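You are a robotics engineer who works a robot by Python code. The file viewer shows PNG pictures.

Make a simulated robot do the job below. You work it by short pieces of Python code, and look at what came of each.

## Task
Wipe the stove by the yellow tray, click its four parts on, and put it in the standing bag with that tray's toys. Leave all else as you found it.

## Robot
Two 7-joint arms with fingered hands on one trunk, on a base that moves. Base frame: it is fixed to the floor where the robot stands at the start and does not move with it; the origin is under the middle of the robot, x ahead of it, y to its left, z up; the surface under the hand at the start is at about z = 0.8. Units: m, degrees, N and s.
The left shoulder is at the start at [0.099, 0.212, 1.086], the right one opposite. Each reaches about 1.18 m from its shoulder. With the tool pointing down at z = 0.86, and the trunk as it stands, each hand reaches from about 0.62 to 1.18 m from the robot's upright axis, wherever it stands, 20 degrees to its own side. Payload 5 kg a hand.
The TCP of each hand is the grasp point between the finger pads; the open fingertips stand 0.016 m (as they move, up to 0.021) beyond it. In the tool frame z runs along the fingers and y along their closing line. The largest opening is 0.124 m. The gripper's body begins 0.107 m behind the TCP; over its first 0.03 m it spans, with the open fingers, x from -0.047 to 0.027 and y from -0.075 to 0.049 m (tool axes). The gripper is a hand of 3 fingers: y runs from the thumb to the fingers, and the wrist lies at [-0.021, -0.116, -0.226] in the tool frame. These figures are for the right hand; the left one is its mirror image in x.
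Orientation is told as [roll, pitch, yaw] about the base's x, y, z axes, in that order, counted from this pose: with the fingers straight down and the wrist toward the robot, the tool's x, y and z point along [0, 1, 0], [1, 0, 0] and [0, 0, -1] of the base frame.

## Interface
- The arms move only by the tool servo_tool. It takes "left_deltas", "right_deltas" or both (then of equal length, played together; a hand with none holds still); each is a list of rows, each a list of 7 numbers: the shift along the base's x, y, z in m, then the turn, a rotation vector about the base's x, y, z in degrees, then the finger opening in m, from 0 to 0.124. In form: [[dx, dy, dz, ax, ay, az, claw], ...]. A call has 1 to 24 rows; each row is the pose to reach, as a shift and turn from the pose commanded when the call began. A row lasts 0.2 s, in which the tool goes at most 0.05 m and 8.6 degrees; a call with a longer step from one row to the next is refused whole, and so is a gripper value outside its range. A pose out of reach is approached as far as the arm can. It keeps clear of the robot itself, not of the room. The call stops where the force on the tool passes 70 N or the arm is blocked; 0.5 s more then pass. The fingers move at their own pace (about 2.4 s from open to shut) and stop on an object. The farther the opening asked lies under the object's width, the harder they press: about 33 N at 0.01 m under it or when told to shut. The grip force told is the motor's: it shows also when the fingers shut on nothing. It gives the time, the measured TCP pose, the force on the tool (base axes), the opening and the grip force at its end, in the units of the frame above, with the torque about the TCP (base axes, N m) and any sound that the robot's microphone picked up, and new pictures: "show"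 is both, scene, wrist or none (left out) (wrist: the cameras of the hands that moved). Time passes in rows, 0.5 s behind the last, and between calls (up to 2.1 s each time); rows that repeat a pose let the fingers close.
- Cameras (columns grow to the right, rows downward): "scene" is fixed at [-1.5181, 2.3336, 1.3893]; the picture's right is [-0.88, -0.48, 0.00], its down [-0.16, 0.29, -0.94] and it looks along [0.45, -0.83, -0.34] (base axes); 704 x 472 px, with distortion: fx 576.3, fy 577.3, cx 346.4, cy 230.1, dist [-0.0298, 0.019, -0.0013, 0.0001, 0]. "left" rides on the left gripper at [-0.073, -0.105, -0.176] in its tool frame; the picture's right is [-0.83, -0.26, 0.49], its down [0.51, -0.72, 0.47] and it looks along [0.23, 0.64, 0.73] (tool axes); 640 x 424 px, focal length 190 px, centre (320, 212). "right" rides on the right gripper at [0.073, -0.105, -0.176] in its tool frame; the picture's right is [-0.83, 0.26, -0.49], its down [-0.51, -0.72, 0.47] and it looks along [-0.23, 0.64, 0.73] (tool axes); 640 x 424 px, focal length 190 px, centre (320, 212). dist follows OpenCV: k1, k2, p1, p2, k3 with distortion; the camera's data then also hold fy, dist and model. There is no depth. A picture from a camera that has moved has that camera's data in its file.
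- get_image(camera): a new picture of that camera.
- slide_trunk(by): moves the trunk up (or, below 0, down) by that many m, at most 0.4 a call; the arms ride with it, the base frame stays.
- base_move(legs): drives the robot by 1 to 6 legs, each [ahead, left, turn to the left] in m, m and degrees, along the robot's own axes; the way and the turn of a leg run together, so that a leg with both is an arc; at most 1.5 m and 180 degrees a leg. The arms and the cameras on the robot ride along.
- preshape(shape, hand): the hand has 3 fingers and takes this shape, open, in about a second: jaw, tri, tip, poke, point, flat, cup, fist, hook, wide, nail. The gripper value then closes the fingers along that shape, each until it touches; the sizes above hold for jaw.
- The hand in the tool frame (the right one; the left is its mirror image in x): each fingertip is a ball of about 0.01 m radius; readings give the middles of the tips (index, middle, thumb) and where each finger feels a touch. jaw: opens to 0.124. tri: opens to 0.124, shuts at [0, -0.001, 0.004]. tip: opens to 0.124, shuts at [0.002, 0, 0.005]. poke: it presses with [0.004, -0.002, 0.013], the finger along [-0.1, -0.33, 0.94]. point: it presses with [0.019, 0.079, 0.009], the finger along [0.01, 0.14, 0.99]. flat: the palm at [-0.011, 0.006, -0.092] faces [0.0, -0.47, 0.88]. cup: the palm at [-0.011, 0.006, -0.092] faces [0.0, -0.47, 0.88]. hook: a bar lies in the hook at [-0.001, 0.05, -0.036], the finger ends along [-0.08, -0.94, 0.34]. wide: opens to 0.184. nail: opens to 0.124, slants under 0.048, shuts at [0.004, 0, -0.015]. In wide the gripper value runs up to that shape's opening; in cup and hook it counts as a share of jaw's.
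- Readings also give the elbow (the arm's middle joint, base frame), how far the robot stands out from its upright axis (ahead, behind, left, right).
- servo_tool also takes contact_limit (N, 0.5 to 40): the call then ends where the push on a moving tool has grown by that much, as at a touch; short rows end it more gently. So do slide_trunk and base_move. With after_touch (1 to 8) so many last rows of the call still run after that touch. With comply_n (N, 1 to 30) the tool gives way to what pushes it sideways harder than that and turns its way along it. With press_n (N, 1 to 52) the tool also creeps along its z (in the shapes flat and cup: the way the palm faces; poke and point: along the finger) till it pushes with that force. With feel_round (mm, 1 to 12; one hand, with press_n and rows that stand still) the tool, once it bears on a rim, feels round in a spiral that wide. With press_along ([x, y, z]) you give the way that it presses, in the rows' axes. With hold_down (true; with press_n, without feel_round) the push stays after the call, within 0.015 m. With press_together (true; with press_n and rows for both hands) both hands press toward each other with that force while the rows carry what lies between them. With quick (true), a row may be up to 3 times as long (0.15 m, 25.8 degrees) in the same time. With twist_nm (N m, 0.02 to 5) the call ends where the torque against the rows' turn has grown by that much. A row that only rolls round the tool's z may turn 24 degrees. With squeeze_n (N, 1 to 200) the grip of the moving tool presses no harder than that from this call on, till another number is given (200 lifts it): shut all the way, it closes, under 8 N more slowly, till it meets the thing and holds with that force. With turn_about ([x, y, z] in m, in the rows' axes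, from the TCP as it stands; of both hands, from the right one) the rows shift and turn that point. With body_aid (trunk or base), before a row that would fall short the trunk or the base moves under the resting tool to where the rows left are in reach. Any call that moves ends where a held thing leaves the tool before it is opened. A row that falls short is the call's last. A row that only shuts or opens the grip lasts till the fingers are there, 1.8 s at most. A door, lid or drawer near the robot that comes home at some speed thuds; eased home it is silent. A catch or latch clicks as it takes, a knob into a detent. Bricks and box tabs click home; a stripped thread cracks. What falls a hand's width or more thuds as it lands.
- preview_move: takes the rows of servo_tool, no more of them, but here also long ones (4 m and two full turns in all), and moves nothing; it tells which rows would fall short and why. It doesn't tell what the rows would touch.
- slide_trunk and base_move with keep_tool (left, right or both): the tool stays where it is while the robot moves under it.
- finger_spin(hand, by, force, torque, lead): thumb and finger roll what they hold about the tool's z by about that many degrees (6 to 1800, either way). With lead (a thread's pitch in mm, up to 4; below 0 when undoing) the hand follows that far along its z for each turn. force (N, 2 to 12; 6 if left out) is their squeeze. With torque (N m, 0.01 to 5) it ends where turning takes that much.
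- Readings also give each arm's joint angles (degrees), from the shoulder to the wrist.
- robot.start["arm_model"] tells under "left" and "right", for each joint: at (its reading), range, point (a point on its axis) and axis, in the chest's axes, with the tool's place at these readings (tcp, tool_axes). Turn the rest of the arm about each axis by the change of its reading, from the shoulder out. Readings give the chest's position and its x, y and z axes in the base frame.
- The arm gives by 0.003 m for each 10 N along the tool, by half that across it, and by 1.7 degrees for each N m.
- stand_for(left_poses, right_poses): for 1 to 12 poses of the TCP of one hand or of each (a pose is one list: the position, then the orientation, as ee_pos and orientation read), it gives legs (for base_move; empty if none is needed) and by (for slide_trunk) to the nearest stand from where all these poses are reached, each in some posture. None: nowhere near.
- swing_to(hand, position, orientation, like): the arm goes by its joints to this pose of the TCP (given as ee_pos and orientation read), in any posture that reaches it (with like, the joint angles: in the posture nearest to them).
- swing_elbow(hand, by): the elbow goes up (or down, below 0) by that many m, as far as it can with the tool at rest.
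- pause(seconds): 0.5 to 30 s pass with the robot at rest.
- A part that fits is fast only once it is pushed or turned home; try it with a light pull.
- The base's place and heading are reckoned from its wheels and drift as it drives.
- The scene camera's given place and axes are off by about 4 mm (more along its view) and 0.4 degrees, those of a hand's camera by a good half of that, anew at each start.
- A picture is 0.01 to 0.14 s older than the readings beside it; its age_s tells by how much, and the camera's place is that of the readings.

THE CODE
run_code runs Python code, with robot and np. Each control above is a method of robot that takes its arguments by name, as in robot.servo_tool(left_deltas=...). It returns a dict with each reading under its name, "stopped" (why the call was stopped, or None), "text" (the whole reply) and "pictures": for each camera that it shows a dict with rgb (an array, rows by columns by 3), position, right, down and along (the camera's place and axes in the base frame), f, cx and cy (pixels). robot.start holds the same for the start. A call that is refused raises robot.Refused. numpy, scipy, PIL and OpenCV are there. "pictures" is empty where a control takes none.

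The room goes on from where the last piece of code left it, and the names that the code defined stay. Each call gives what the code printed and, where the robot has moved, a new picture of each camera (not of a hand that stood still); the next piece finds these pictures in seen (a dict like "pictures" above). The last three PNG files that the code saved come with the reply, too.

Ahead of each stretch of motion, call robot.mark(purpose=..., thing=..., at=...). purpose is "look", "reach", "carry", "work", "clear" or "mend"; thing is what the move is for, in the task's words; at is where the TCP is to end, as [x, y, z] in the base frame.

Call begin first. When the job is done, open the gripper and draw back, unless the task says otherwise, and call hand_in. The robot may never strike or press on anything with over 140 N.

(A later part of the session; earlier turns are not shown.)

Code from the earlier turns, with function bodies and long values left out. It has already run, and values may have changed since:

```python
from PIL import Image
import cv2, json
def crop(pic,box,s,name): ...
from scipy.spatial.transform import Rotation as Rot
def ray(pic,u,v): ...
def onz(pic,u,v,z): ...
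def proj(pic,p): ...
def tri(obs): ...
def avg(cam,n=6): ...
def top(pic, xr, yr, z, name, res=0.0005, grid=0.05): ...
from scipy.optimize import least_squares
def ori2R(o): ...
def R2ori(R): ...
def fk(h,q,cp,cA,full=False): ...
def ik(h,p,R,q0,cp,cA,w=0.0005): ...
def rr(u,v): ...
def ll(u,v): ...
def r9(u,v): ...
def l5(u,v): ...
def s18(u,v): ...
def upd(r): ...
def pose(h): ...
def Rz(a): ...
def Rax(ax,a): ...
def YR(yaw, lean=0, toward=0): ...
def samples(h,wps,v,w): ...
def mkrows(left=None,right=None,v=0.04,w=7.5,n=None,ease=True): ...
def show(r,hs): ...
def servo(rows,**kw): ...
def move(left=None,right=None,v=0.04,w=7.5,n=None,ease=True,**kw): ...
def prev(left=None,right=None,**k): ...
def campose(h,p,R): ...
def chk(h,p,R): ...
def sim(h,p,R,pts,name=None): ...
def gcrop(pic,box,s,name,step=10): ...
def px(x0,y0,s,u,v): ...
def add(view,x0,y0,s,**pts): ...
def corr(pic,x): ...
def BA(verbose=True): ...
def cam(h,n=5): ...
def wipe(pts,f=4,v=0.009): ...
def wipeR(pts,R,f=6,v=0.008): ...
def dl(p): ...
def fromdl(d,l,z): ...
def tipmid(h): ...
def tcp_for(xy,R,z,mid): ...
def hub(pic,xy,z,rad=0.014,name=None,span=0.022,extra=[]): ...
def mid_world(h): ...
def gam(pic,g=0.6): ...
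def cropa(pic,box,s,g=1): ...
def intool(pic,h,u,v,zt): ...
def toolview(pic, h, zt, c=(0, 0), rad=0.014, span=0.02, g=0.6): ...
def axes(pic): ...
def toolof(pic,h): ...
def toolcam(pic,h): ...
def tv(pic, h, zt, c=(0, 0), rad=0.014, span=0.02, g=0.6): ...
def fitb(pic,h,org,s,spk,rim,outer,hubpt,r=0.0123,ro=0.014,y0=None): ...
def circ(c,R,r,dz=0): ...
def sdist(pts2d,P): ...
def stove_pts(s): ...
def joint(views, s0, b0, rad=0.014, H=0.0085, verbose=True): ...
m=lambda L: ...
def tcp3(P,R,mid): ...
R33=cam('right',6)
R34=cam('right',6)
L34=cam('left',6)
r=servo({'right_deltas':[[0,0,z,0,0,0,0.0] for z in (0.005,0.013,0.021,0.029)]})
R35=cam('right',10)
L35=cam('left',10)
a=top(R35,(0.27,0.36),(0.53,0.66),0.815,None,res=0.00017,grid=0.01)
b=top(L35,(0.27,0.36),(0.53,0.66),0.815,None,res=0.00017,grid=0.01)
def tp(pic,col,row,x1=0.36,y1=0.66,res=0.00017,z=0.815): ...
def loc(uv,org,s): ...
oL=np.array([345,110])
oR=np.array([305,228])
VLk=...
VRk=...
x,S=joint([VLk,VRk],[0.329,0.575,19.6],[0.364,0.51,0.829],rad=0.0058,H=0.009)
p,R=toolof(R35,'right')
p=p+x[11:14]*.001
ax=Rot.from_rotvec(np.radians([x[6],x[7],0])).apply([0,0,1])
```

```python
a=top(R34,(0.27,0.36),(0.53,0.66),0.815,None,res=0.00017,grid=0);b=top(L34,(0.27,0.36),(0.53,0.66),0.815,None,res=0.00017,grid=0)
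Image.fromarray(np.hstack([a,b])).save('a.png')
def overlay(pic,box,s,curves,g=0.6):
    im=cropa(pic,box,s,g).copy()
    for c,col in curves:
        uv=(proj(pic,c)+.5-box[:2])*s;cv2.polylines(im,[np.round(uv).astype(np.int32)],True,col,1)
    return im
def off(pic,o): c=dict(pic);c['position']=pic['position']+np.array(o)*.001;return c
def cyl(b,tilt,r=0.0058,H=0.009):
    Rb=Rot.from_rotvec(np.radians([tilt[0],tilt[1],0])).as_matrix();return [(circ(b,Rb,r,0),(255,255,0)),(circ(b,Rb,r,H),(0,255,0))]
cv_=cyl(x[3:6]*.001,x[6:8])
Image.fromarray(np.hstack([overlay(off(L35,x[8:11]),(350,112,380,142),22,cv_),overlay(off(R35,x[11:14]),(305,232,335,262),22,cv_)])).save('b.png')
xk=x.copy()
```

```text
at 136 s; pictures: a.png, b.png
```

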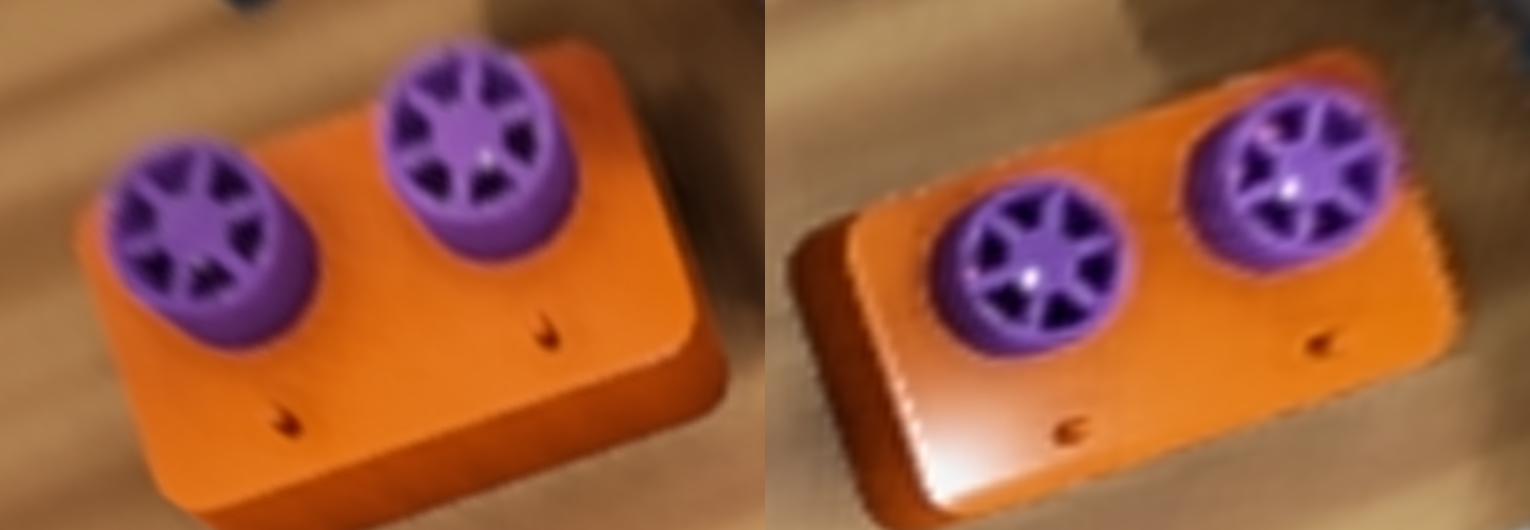

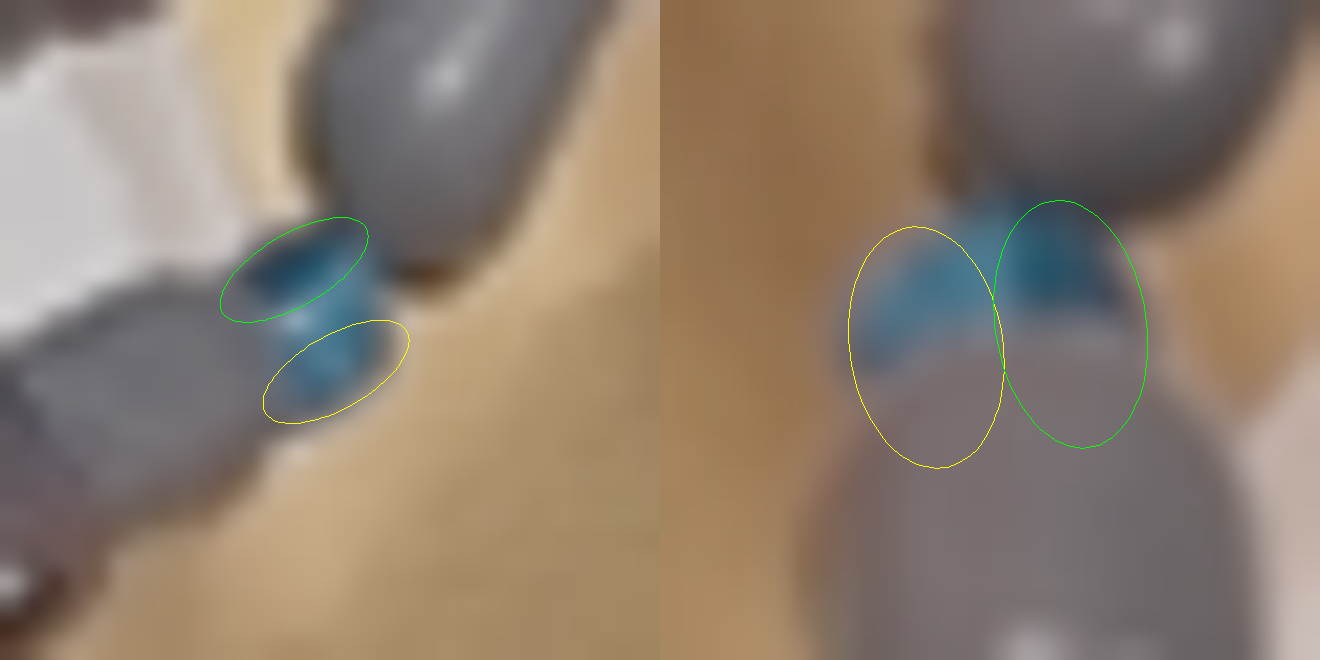

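```python
P=np.array([px(290,210,10,*uv) for uv in [(238,365),(250,330),(290,305),(330,295),(365,312),(384,355),(372,392),(335,412),(280,416),(250,398)]])
f=lambda q:sdist(proj(R33,np.r_[circ(np.r_[q[:2]*.001,0.8],np.eye(3),q[2]*.001,0.0003),circ(np.r_[q[:2]*.001,0.8],np.eye(3),q[2]*.001,q[3]*.001)]),P)
s=least_squares(f,[364,510,5.8,9]);print(s.x,s.fun.round(1))
KR_,KH_=s.x[2]*.001,s.x[3]*.001
p,R=toolof(R33,'right');print('R33 bottom in tool',R.T@(np.r_[s.x[:2]*.001,0.8]-p))
VLk0=(L34,oL,18,dict(hubL=loc(tp(L34,282,255),oL,18),hubR=loc(tp(L34,545,168),oL,18),kL=loc(tp(L34,304,433),oL,18),kR=loc(tp(L34,556,344),oL,18),
   sil=[(380,492),(415,462),(460,447),(490,490),(502,530),(480,572),(440,597)]))
VRk0=(R34,oR,20,dict(hubL=loc(tp(R34,190,222),oR,20),hubR=loc(tp(R34,468,125),oR,20),kL=loc(tp(R34,288,424),oR,20),kR=loc(tp(R34,547,337),oR,20),
   sil=[(186,375),(205,320),(260,283),(335,250),(410,268),(465,320),(487,370),(200,415)]))
for d_ in(VLk,VRk): d_[3].pop('rim',None)
for V,Rp,z in(([VLk0,VRk0],R34,0.8),([VLk,VRk],R35,0.829)):
    x,S=joint(V,[0.329,0.575,19.6],[0.364,0.51,z],rad=KR_,H=KH_+0.0005)
    p,R=toolof(Rp,'right');ax=Rot.from_rotvec(np.radians([x[6],x[7],0])).apply([0,0,1])
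    print('bottom in tool (rel. to fitted camera)',R.T@(x[3:6]*.001-p-x[11:14]*.001),'axis',R.T@ax)
```

```text
[364.0310524  509.12726024   5.91541602  10.32352842] [ 0.2 -0.3  0.2 -0.1 -0.1  0.2 -0.1  0.3 -0.4  0.2]
R33 bottom in tool [ 0.00576756 -0.00028791 -0.00343893]
stove [327.7 574.1  18.5] part bottom centre [359.7 508.6 800.8] tilt [-1.7  2. ] +- [4.8 5.5] cam offs [-0.5 -0.2  1.1  0.5  0.2 -2.4] rms 0.35
  to ringR [-32.   65.5  14.2]
  to ringL [-46.5 108.8  14.2]
  to kR [-58.7  56.5  14.2]
  to kL [-73.2  99.9  14.2]
bottom in tool (rel. to fitted camera) [ 0.00697769 -0.0049319  -0.00866084] axis [-0.27199507  0.07921903 -0.95903234]
stove [328.  574.2  18.7] part bottom centre [358.7 508.3 827.3] tilt [12.1 17.4] +- [3.6 3.7] cam offs [-0.2 -0.7  0.4  0.2  0.7 -2.8] rms 0.31
  to ringR [-30.7  65.8 -12.3]
  to ringL [-45.3 109.1 -12.3]
  to kR [-57.4  56.8 -12.3]
  to kL [-72.1 100.1 -12.3]
bottom in tool (rel. to fitted camera) [ 0.00901687 -0.00469873 -0.00707618] axis [-0.59561132  0.07493349 -0.79977005]
at 136 s; pictures: none, as the robot has not moved
```

```python
pr,Rr=pose('right')
KBOT=np.array([0.0085,-0.003,-0.0045])
lean=Rax(-Rr[:,1]*[1,1,0],0)  # identity
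def leanmore(R,a):
    x=R[:,0]*[1,1,0];x/=np.linalg.norm(x);return Rax([-x[1],x[0],0],a)@R
RK1=leanmore(Rz(40)@Rr,5);RK2=leanmore(Rz(82)@Rr,9)
print(R2ori(RK2),RK2.T@[0,0,1])
kR=np.array([0.3020,0.5660])
wp=[(tcp3([0.335,0.53,0.84],RK1,KBOT),RK1),(tcp3([0.302,0.565,0.836],RK2,KBOT),RK2),(tcp3([kR[0],kR[1],0.826],RK2,KBOT),RK2)]
robot.mark(purpose='carry',thing='knob onto the stove',at=wp[-1][0].tolist())
t=robot.preview_move(**mkrows(right=wp,v=0.012,w=6))['text'];print(t)
if t.startswith('every'):
    r=move(right=wp,v=0.012,w=6);print(r['right_fingertips'])
    R36=cam('right',12);L36=cam('left',12)
    uv=proj(L36,[0.302,0.566,0.82]).astype(int);print(uv)
    Image.fromarray(cropa(L36,(365,130,425,200),15,0.65)).save('a.png')
    Image.fromarray(cropa(R36,(285,195,365,275),13,0.6)).save('b.png')
```

```text
[-24.30452466  -1.88980033 130.60622906] [-0.41136247  0.03297726 -0.91087508]
every row is in reach
right fingertips at the last pose, as now bent (base frame): [[0.291, 0.576, 0.837], [0.299, 0.56, 0.891], [0.31, 0.556, 0.839]]
t 139.3 stopped: None
  right [0.3078, 0.5736, 0.8259] [-24.3, -2.1, 130.7] F [-0.4, -0.1, 0.3] T [-0.03, -0.02, -0.02] open 0.0066 grip 3.1 elbow [0.281, -0.0025, 0.9643] q [106.8, 42.9, -70.8, 111.5, 91.3, -56.8, -53.3]
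  > right_touch: [[0.0037, 0.0042, -0.013], -, [0.0036, -0.0085, -0.0125]]
  > right joints allow a turn about the tool's z of: [140.0, -160.0]
[[0.0059, 0.0115, -0.0139], [-0.0134, -0.004, -0.0679], [0.0044, -0.0153, -0.0159]]
[398 151]
at 139 s; pictures: scene, right, a.png, b.png
```

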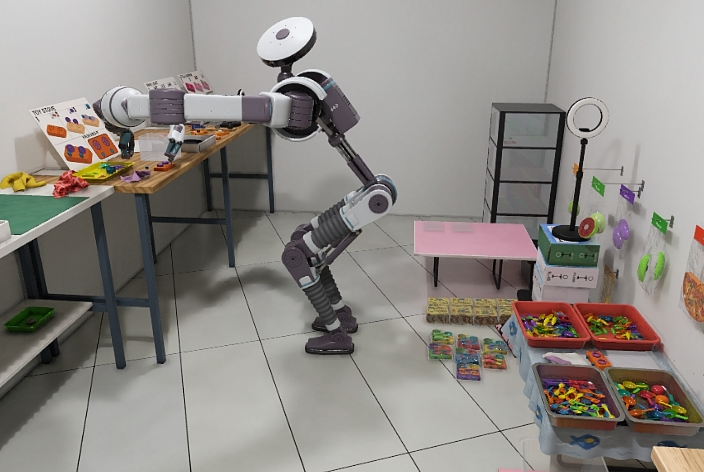

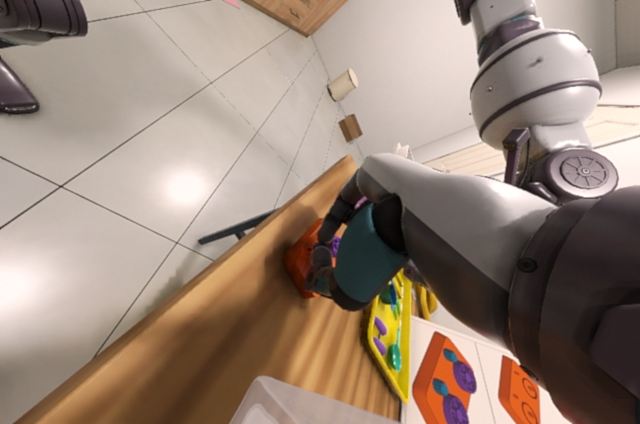

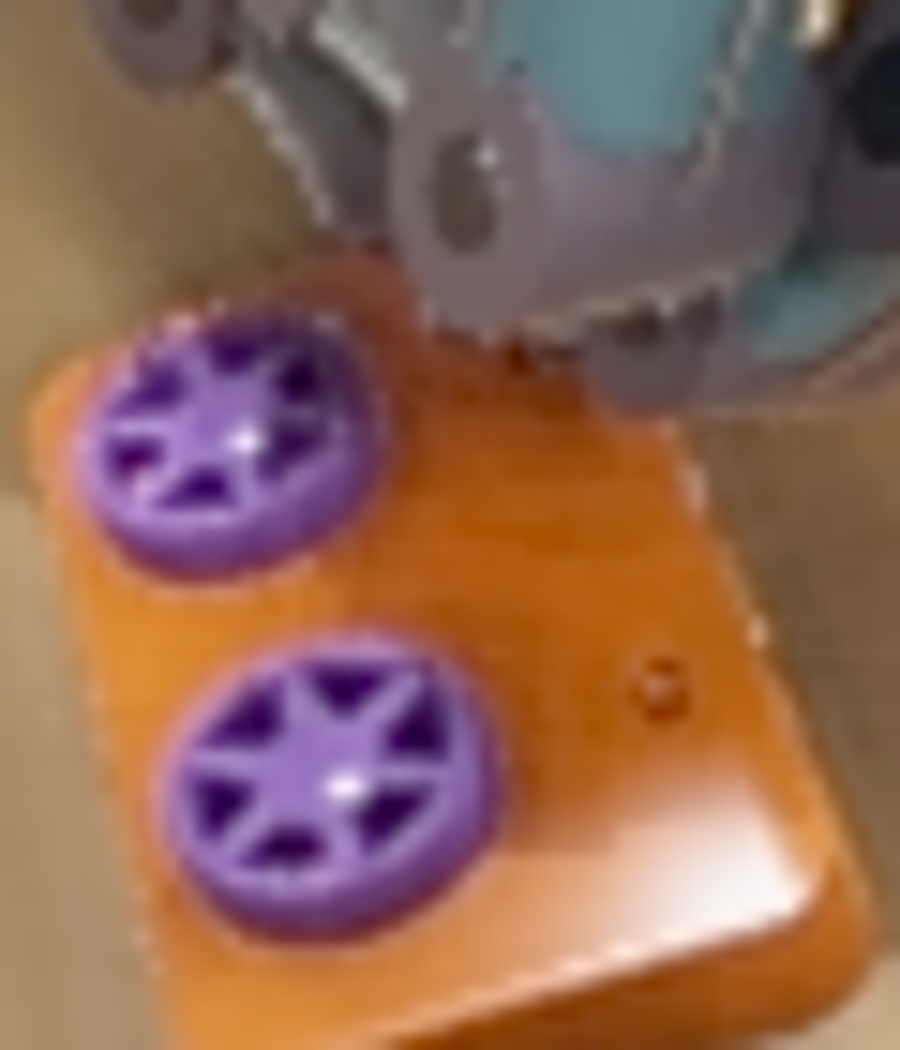

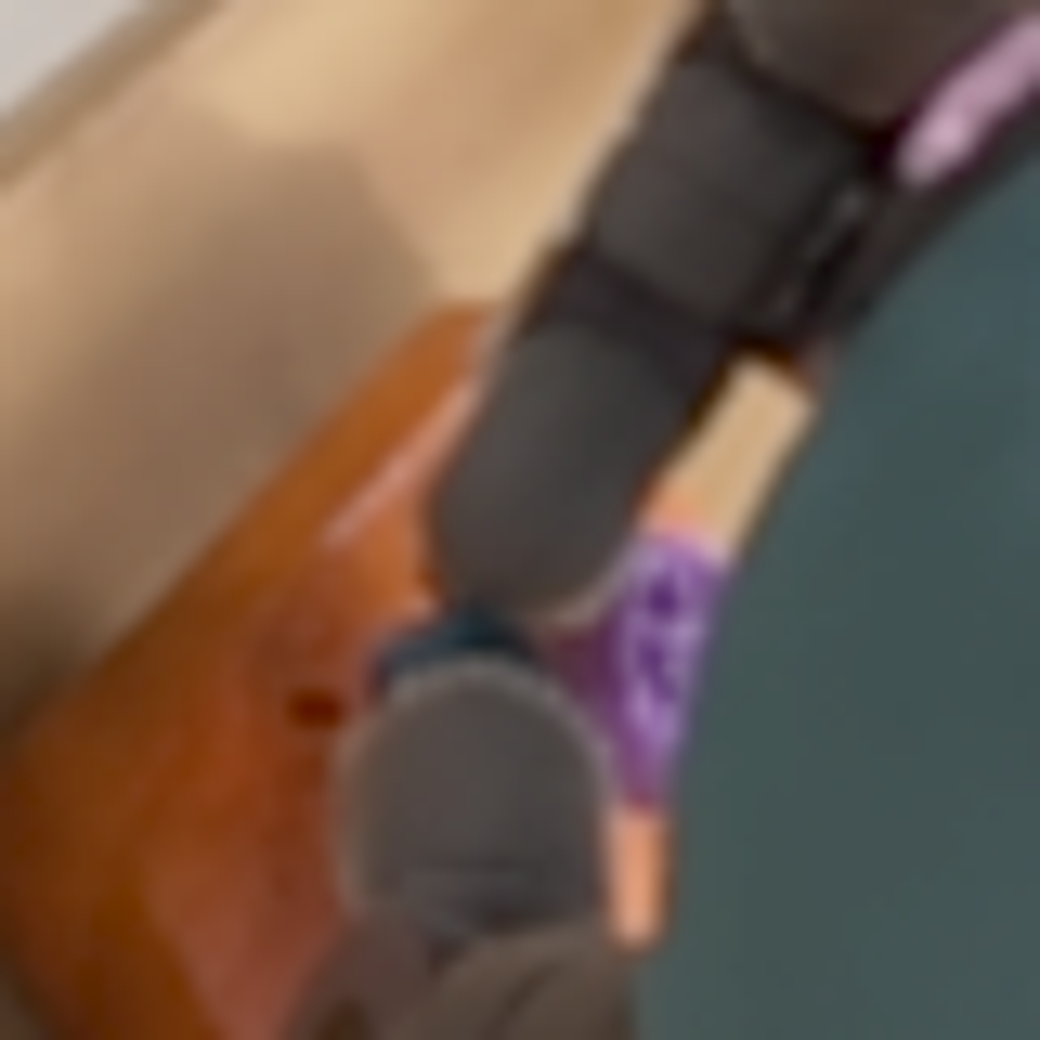

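```python
robot.mark(purpose='look',thing='knob over its peg',at=[0.41,0.69,0.845])
kw=dict(left=[([0.41,0.69,0.845],YR(-84),0.024)],v=0.02,w=6.5)
t=robot.preview_move(**mkrows(**kw))['text'];print(t)
if t.startswith('every'):
    r=move(**kw)
    L37=cam('left',12);R37=cam('right',12)
    uv=proj(L37,[0.302,0.566,0.82]).astype(int);print(uv)
    oL=np.array([uv[0]-40,uv[1]-25]);print(oL)
    Image.fromarray(cropa(L37,(oL[0],oL[1],oL[0]+70,oL[1]+70),15,0.6)).save('a.png')
    Image.fromarray(cropa(R37,(298,230,338,265),25,0.45)).save('b.png')
```

```text
left hand would fall short: row 5, 6 (row 5: joint 2 at its end (1 is at the shoulder); short by 0.004 m and 2.0 degrees; another posture of the arm reaches the last pose; with body_aid the robot looks for a place from which the rows are in reach)
left fingertips at the last pose, as now bent (base frame): [[0.406, 0.666, 0.86], [0.421, 0.695, 0.902], [0.403, 0.712, 0.862]]
at 139 s; pictures: scene
```

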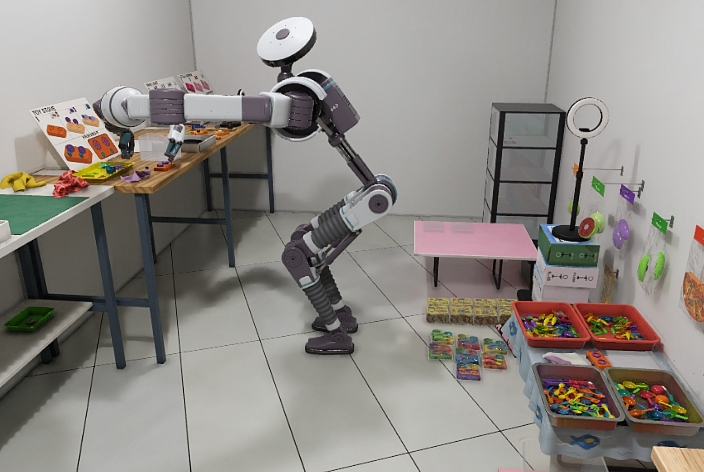

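```python
for P_,yw in(([0.42,0.715,0.85],-76),([0.415,0.72,0.85],-73),([0.41,0.725,0.85],-70)):
    kw=dict(left=[(P_,YR(yw),0.024)],v=0.02,w=6.5)
    t=robot.preview_move(**mkrows(**kw))['text'];print(P_,t)
    if t.startswith('every'): break
if t.startswith('every'):
    robot.mark(purpose='look',thing='knob over its peg',at=P_)
    r=move(**kw)
    L37=cam('left',12);R37=cam('right',12)
    uv=proj(L37,[0.302,0.566,0.82]).astype(int);print(uv)
    oL=np.array([uv[0]-40,uv[1]-25]);print(oL)
    Image.fromarray(cropa(L37,(oL[0],oL[1],oL[0]+70,oL[1]+70),15,0.6)).save('a.png')
    Image.fromarray(cropa(R37,(298,230,338,265),25,0.45)).save('b.png')
```

```text
[0.42, 0.715, 0.85] left hand would fall short: row 5 (row 5: joint 2 at its end (1 is at the shoulder); short by 0.004 m and 1.0 degrees; another posture of the arm reaches the last pose; with body_aid the robot looks for a place from which the rows are in reach)
left fingertips at the last pose, as now bent (base frame): [[0.419, 0.691, 0.865], [0.43, 0.721, 0.907], [0.41, 0.736, 0.867]]
[0.415, 0.72, 0.85] every row is in reach
left fingertips at the last pose, as now bent (base frame): [[0.415, 0.696, 0.865], [0.425, 0.727, 0.907], [0.404, 0.74, 0.867]]
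t 140.6 stopped: None
  left [0.413, 0.7172, 0.8504] [-0.2, -0.3, -73.3] F [0.5, -0.1, 1.0] T [-0.01, 0.0, 0.0] open 0.0254 grip 0.0 elbow [-0.0347, 0.9095, 1.1069] q [-49.1, 146.2, 81.6, 71.2, 129.4, -68.4, -67.2]
  > right_touch: [[0.004, 0.0042, -0.0121], -, [0.0035, -0.008, -0.0134]]
  > left joints allow a turn about the tool's z of: [0.0, -120.0]
[392 139]
[352 114]
at 141 s; pictures: scene, left, a.png, b.png
```

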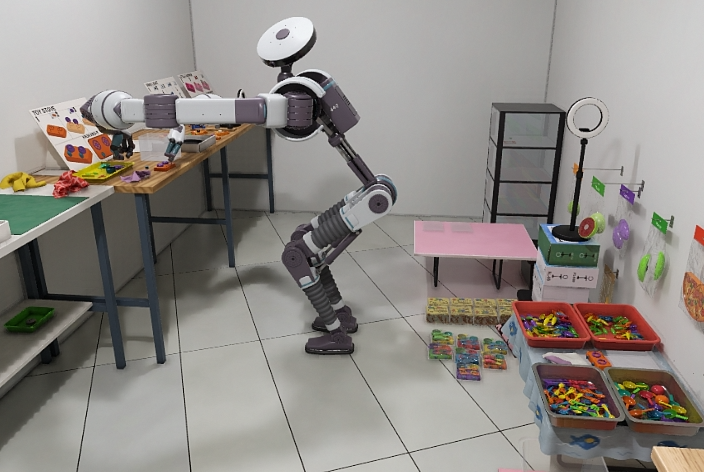

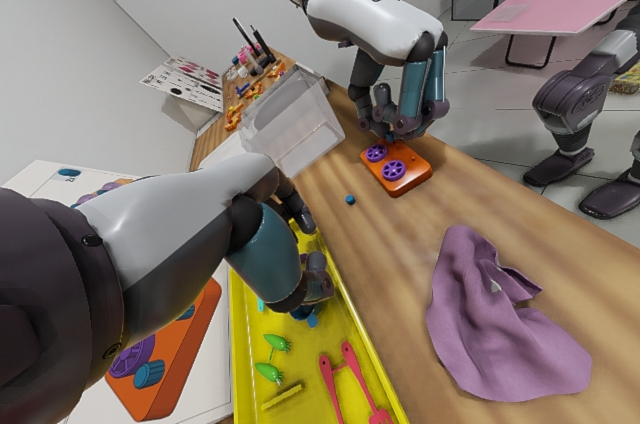

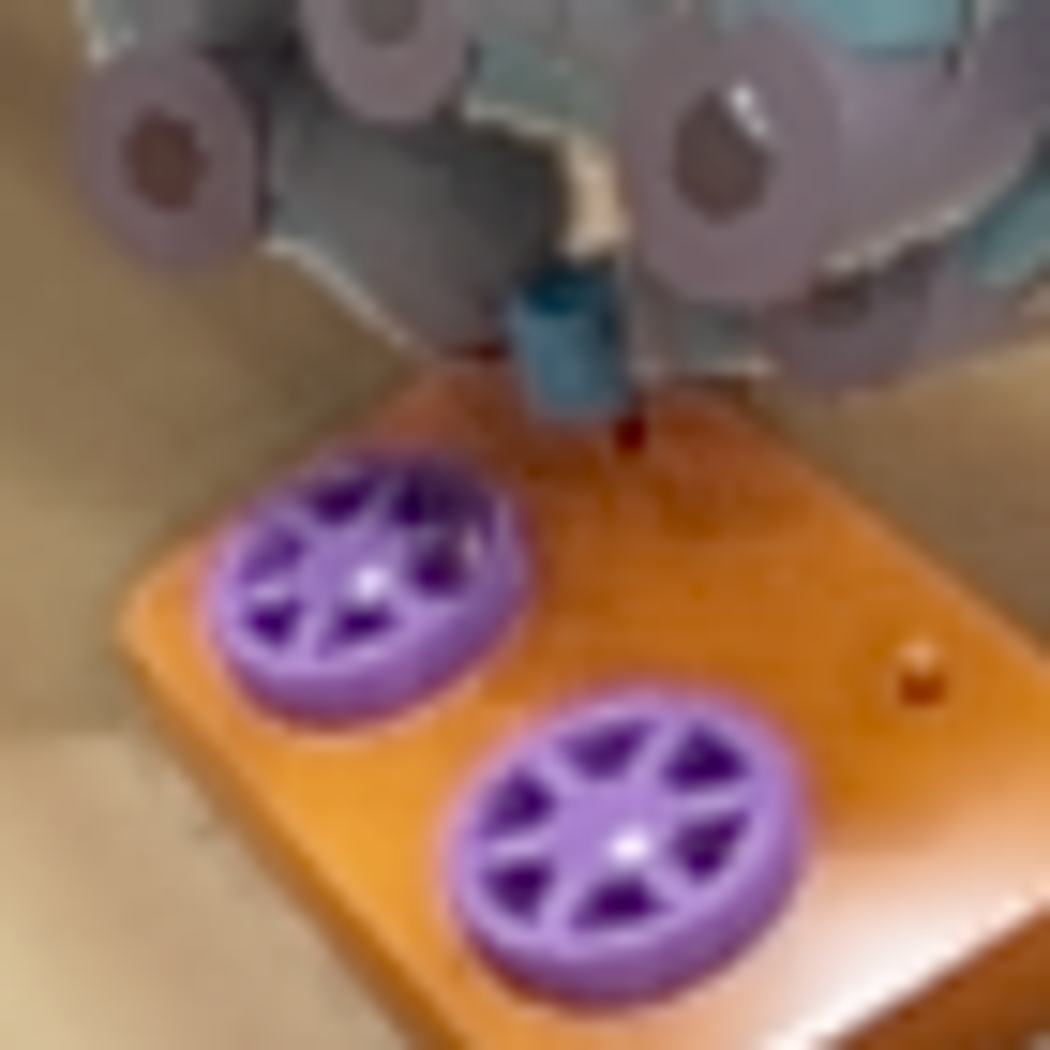

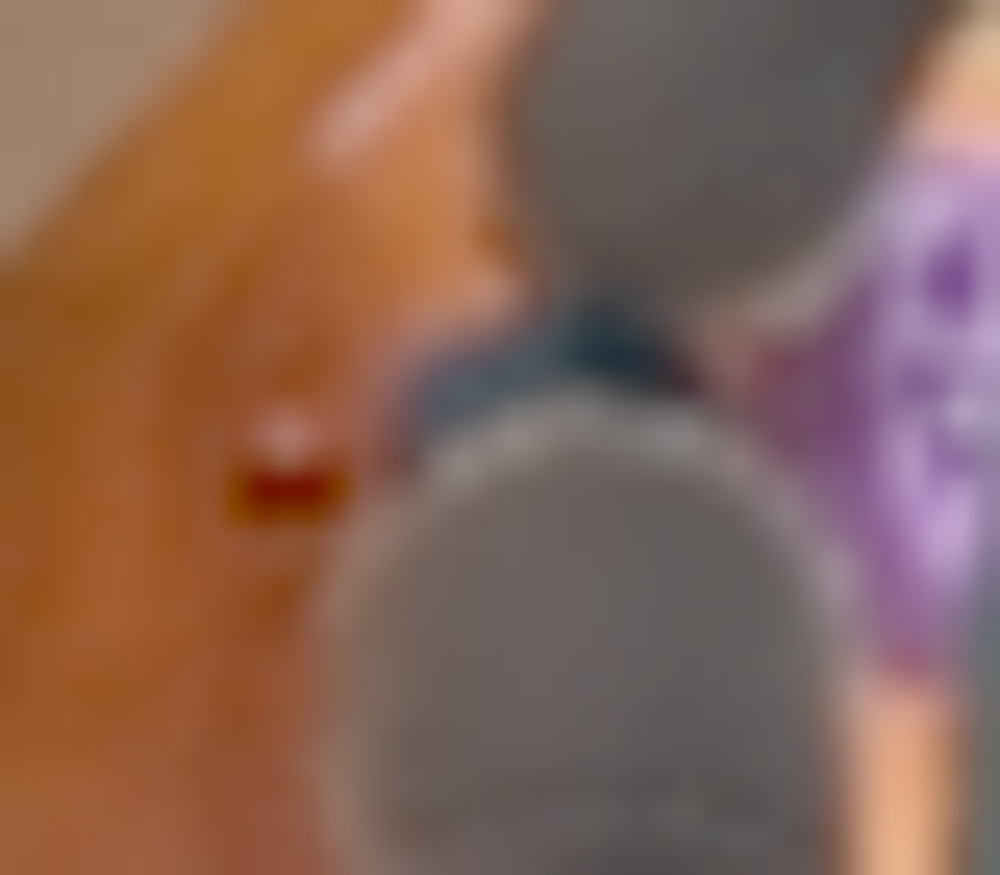

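```python
def joint2(views,peg0,b0,r=0.0058,H=0.0097):
    def f(x):
        pg=np.r_[x[:2]*.001,0.815];b=x[2:5]*.001;Rb=Rot.from_rotvec(np.radians([x[5],x[6],0])).as_matrix();res=[]
        for i,(pic,org,s,Fe) in enumerate(views):
            o=x[7+3*i:10+3*i];c=off(pic,o);res+=list(o/1.5*0.3)
            for k,v in Fe.items():
                P=np.array([px(org[0],org[1],s,*uv) for uv in np.atleast_2d(v)])
                if k=='peg': res+=list(2*(proj(c,pg+[0,0,0.0023])-P[0]))
                elif k=='sil': res+=list(sdist(proj(c,np.r_[circ(b,Rb,r,H),circ(b,Rb,r,0.0003)]),P))
                elif k=='rim': res+=list(0.7*sdist(proj(c,circ(b,Rb,r-0.0004,H)),P))
        return np.array(res+[x[5]/30,x[6]/30])
    s=least_squares(f,np.r_[np.array(peg0)*1000,np.array(b0)*1000,0,0,np.zeros(3*len(views))],loss='soft_l1',f_scale=0.5);x=s.x
    print('peg',x[:2].round(1),'bottom',x[2:5].round(1),'shift needed',(np.r_[x[:2],815]-x[2:5]).round(1),'tilt',x[5:7].round(1),'offs',x[7:].round(1),'rms',np.sqrt(np.mean(s.fun**2)).round(2))
    return x
VLk=(L37,oL,15,dict(peg=(626,428),sil=[(505,305),(525,275),(565,262),(605,270),(622,300),(635,385),(610,418),(570,425),(530,405),(515,360)],rim=[(525,312),(560,320),(600,307)]))
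VRk=(R37,(298,230),25,dict(peg=(290,472),sil=[(385,440),(410,385),(480,335),(560,305),(610,295),(680,345),(710,390)],rim=[(565,350)]))
x=joint2([VLk,VRk],[0.302,0.566],[0.303,0.566,0.826])
cv_=cyl(x[2:5]*.001,x[5:7],0.0058,0.0097)+[(circ(np.r_[x[:2]*.001,z],np.eye(3),0.0017),(255,0,255)) for z in(0.815,0.8197)]
Image.fromarray(np.hstack([overlay(off(L37,x[7:10]),(376,122,406,152),22,cv_),overlay(off(R37,x[10:13]),(303,232,333,262),22,cv_,0.45)])).save('b.png')
```

```text
peg [301.5 567.6] bottom [303.6 570.  825.7] shift needed [ -2.   -2.4 -10.7] tilt [10.1 -2.9] offs [-0.   0.1  0.4  0.  -0.1  0. ] rms 0.39
at 141 s; pictures: b.png
```

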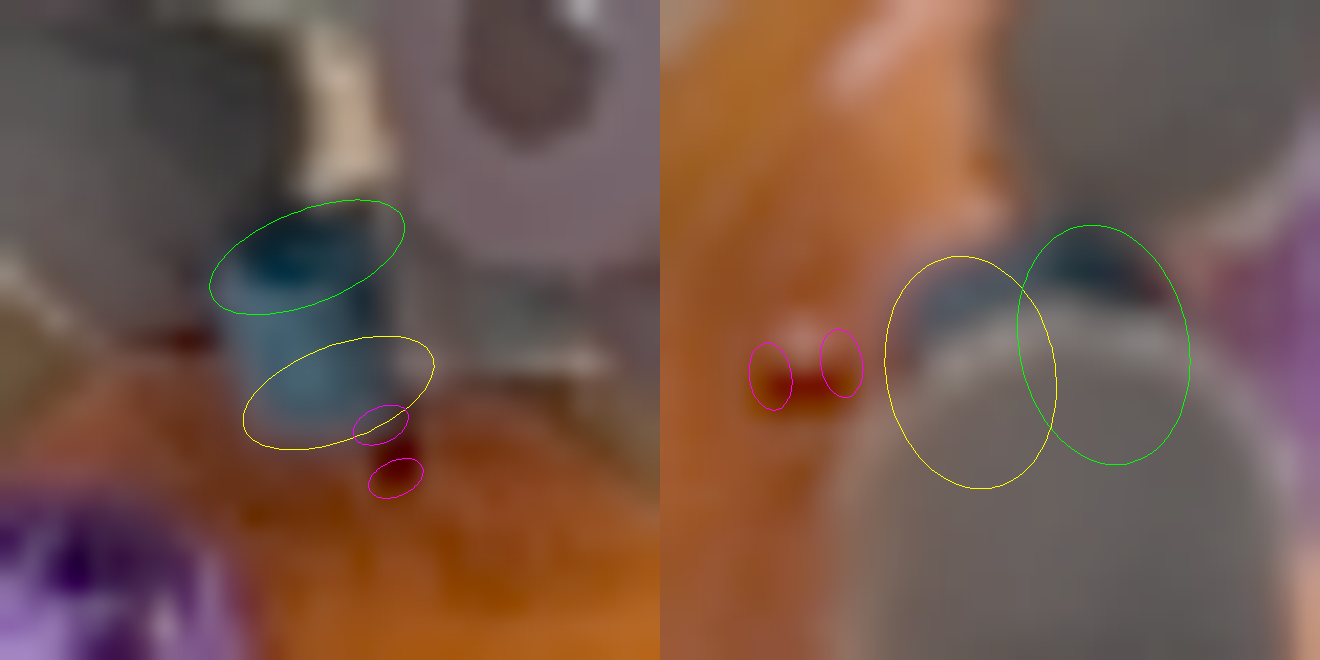

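```python
robot.mark(purpose='work',thing='click the knob on',at=[0.305,0.571,0.813])
pr,Rr=pose('right');ta=Rr@np.array([0.0075,-0.003,-0.004]);yh=Rr[:,1]*[1,1,0];a_=7*yh/np.linalg.norm(yh)
r=servo({'right_deltas':[[-0.002*a,-0.0019*a,-0.0042*s,*(a_*a),0] for a,s in ((0.4,0.2),(0.8,0.6),(1,0.9),(1,1))]},turn_about=ta.tolist())
L38=cam('left',16);R38=cam('right',16)
Image.fromarray(cropa(L38,(376,122,406,152),30,0.55)).save('a.png')
Image.fromarray(cropa(R38,(298,230,338,265),25,0.45)).save('b.png')
```

```text
t 141.8 stopped: None
  right [0.3047, 0.5729, 0.8204] [-17.1, -1.9, 130.4] F [-0.7, 0.2, -1.1] T [-0.02, -0.01, 0.01] open 0.0065 grip 3.1 elbow [0.2854, 0.0161, 0.9666] q [107.7, 40.8, -71.1, 107.7, 96.0, -61.8, -52.5]
  > right_touch: [[0.0042, 0.0042, -0.0142], -, [0.0032, -0.008, -0.0127]]
  > right joints allow a turn about the tool's z of: [180.0, -150.0]
at 142 s; pictures: scene, right, a.png, b.png
```

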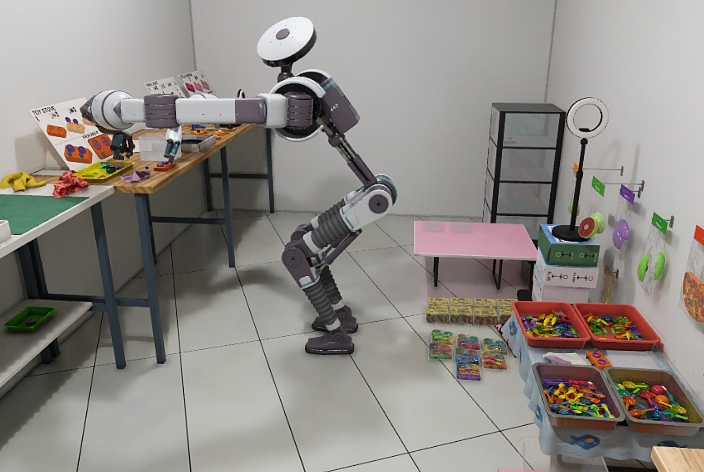

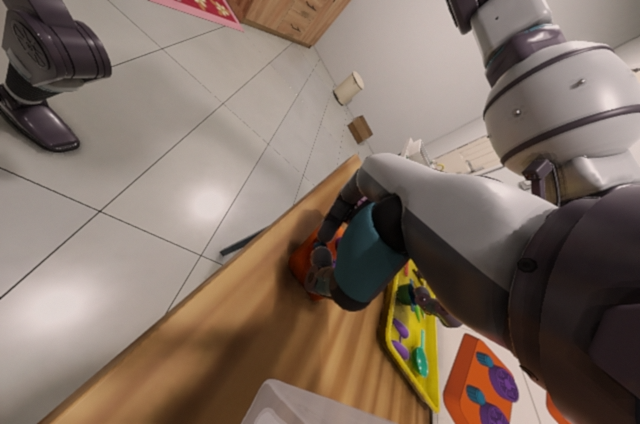

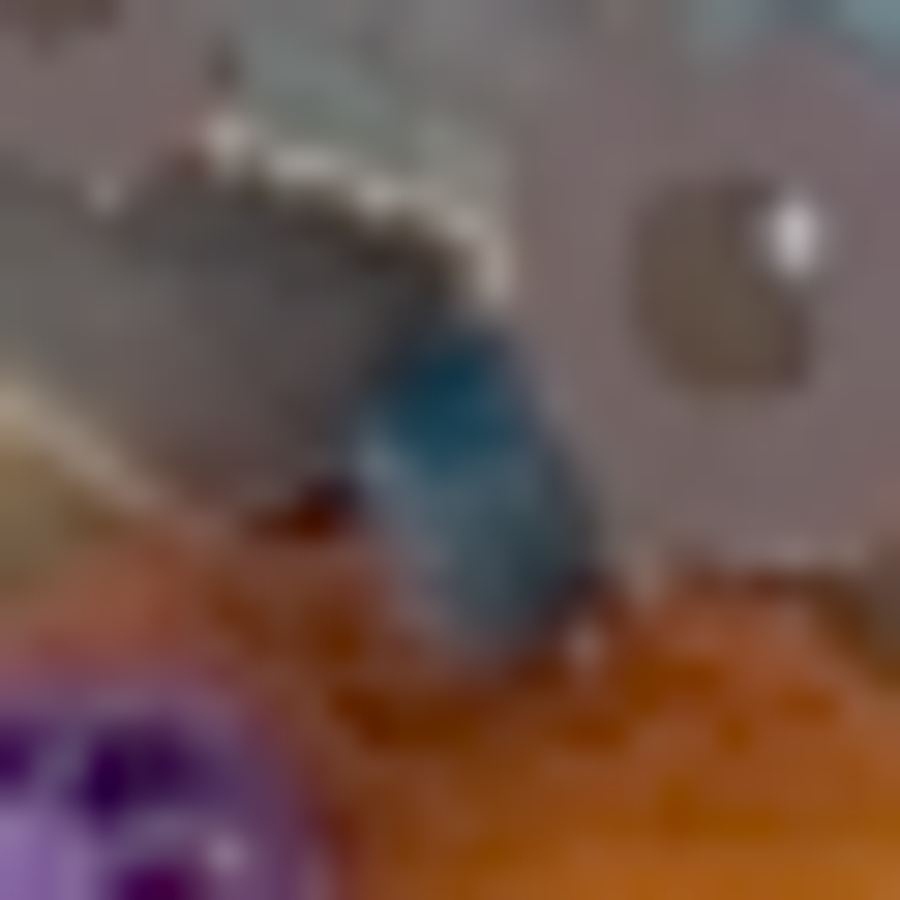

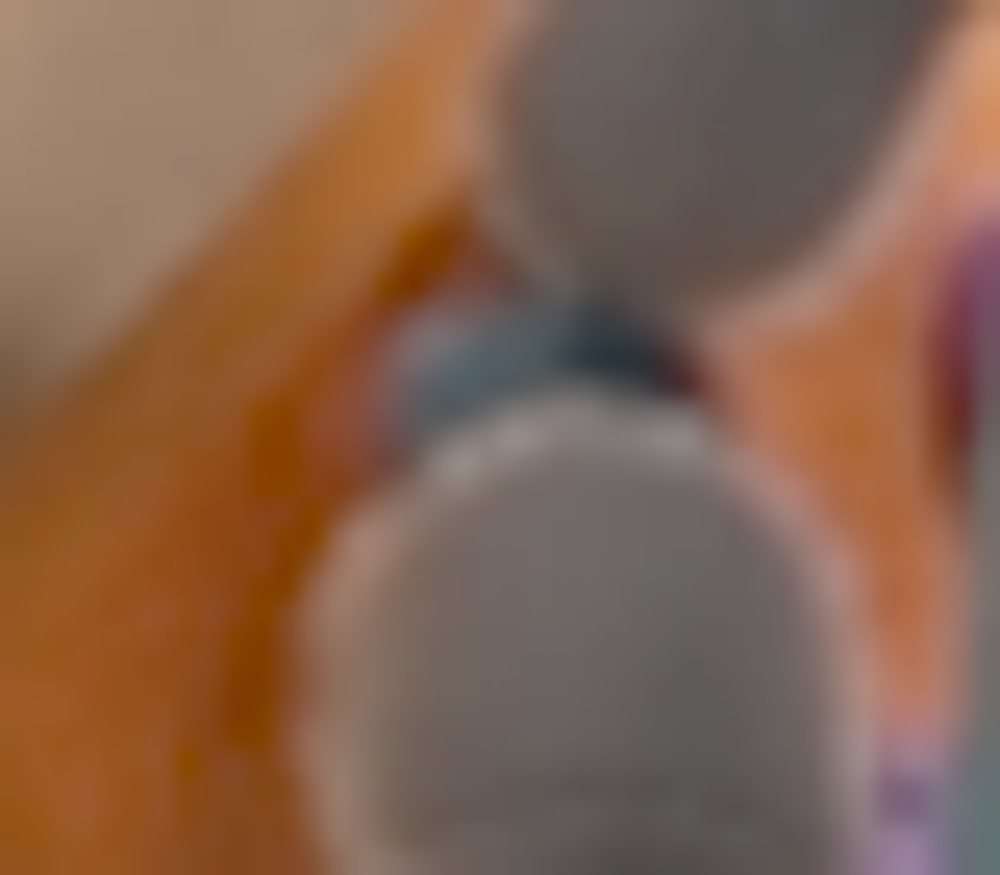

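```python
pg=x[:2]*.001;Lc=off(L38,x[7:10])
ims=[]
for z in(0.8205,0.822):
    ims.append(overlay(Lc,(379,127,403,151),28,cyl(np.r_[pg,z],[0,0],0.0056,0.0093)+[(circ(np.r_[pg,zz],np.eye(3),0.0017),(255,0,255)) for zz in(0.815,0.8197)],0.5))
Image.fromarray(np.hstack(ims)).save('a.png')
Image.fromarray(overlay(off(R38,x[10:13]),(303,232,333,262),26,cyl(np.r_[pg,0.821],[0,0],0.0056,0.0093)+[(circ(np.r_[pg,zz],np.eye(3),0.0017),(255,0,255)) for zz in(0.815,0.8197)],0.45)).save('b.png')
```

```text
at 142 s; pictures: a.png, b.png
```

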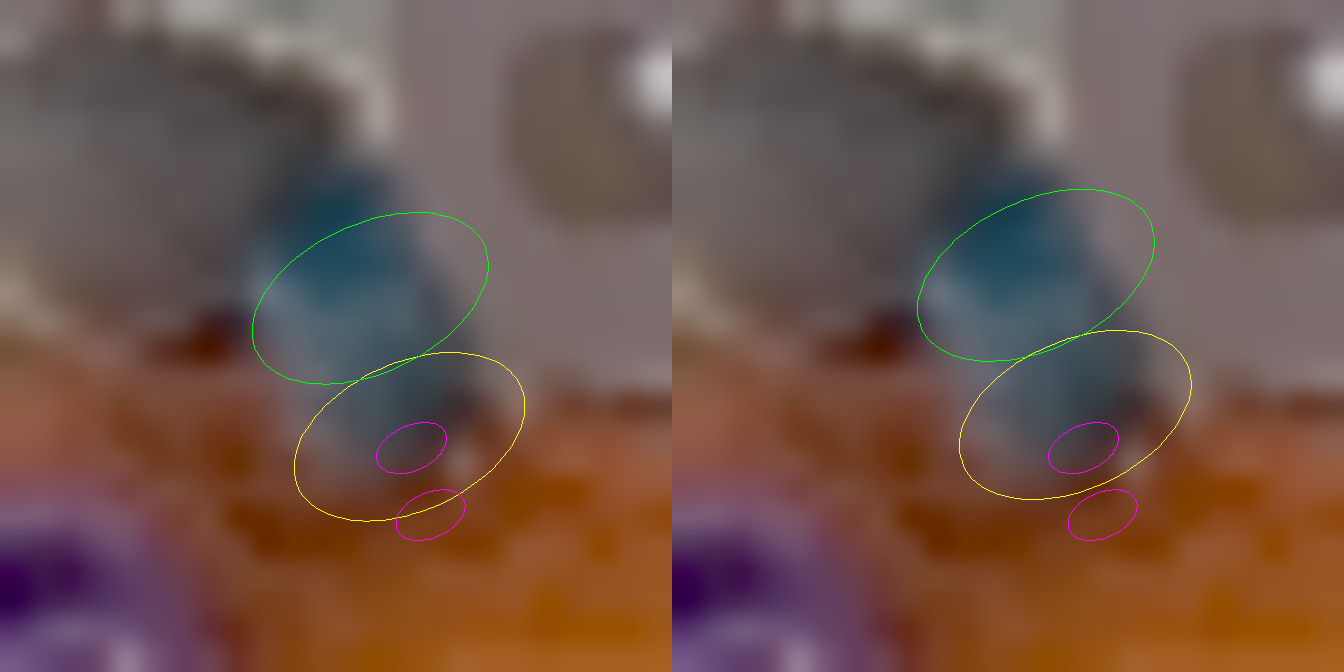

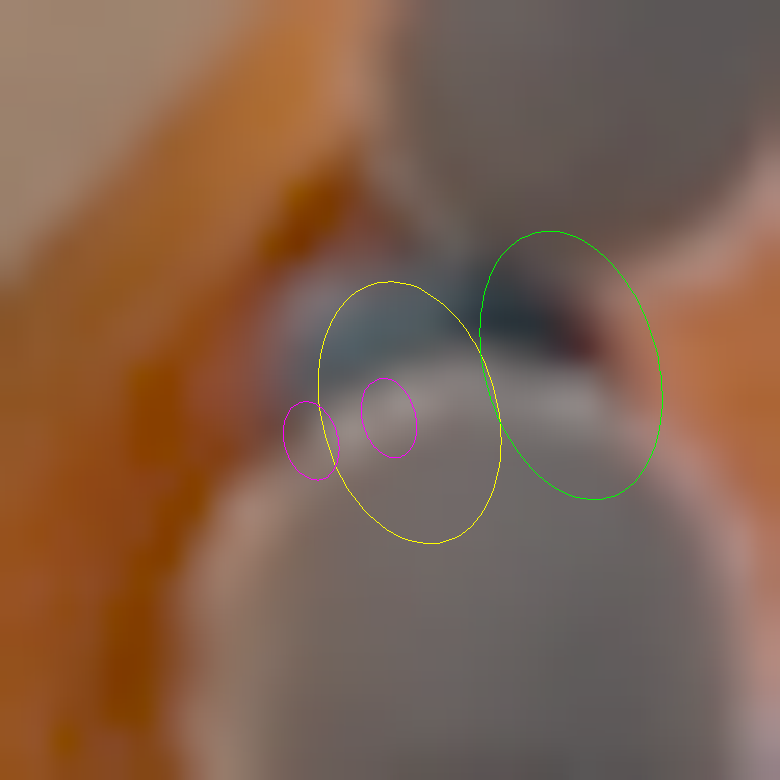

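```python
def outline(S0,z):
    # stove outline from ring R (x,y) and angle
    R=Rz(S0[2]);pts=[];rc=0.008
    for (a,b,a0) in((0.0187-rc,0.0718-rc,0),(-0.0378+rc,0.0718-rc,90),(-0.0378+rc,-0.026+rc,180),(0.0187-rc,-0.026+rc,270)):
        for t in np.radians(np.linspace(a0,a0+90,6)): pts.append([a+rc*np.cos(t),b+rc*np.sin(t),0])
    return np.array(pts)@R.T+[S0[0],S0[1],z]
th_=18.7;rr0=pg+(Rz(th_)@[0.0282,0,0])[:2];SO=[rr0[0],rr0[1],th_]
ol=[(outline(SO,0.815),(255,255,255)),(outline(SO,0.80),(0,255,255))]
Image.fromarray(np.hstack([overlay(off(p,x[10:13]),(280,205,335,305),11,ol,0.5) for p in(R37,R38)])).save('a.png')
Image.fromarray(np.hstack([overlay(Lc,(379,127,403,151),28,cyl(np.array([0.3016,0.5681,0.8215]),[5.5,2.4],0.0058,0.0097),0.5),overlay(off(L37,x[7:10]),(379,127,403,151),28,cyl(x[2:5]*.001,x[5:7],0.0058,0.0097),0.5)])).save('b.png')
print(toolof(R37,'right')[0],toolof(R38,'right')[0],L37['position'],L38['position'])
```

```text
[0.30627219 0.57497459 0.82629533] [0.30476967 0.57136234 0.81925431] [0.31271196 0.79922108 1.02142364] [0.31181153 0.79781738 1.02332291]
at 142 s; pictures: a.png, b.png
```

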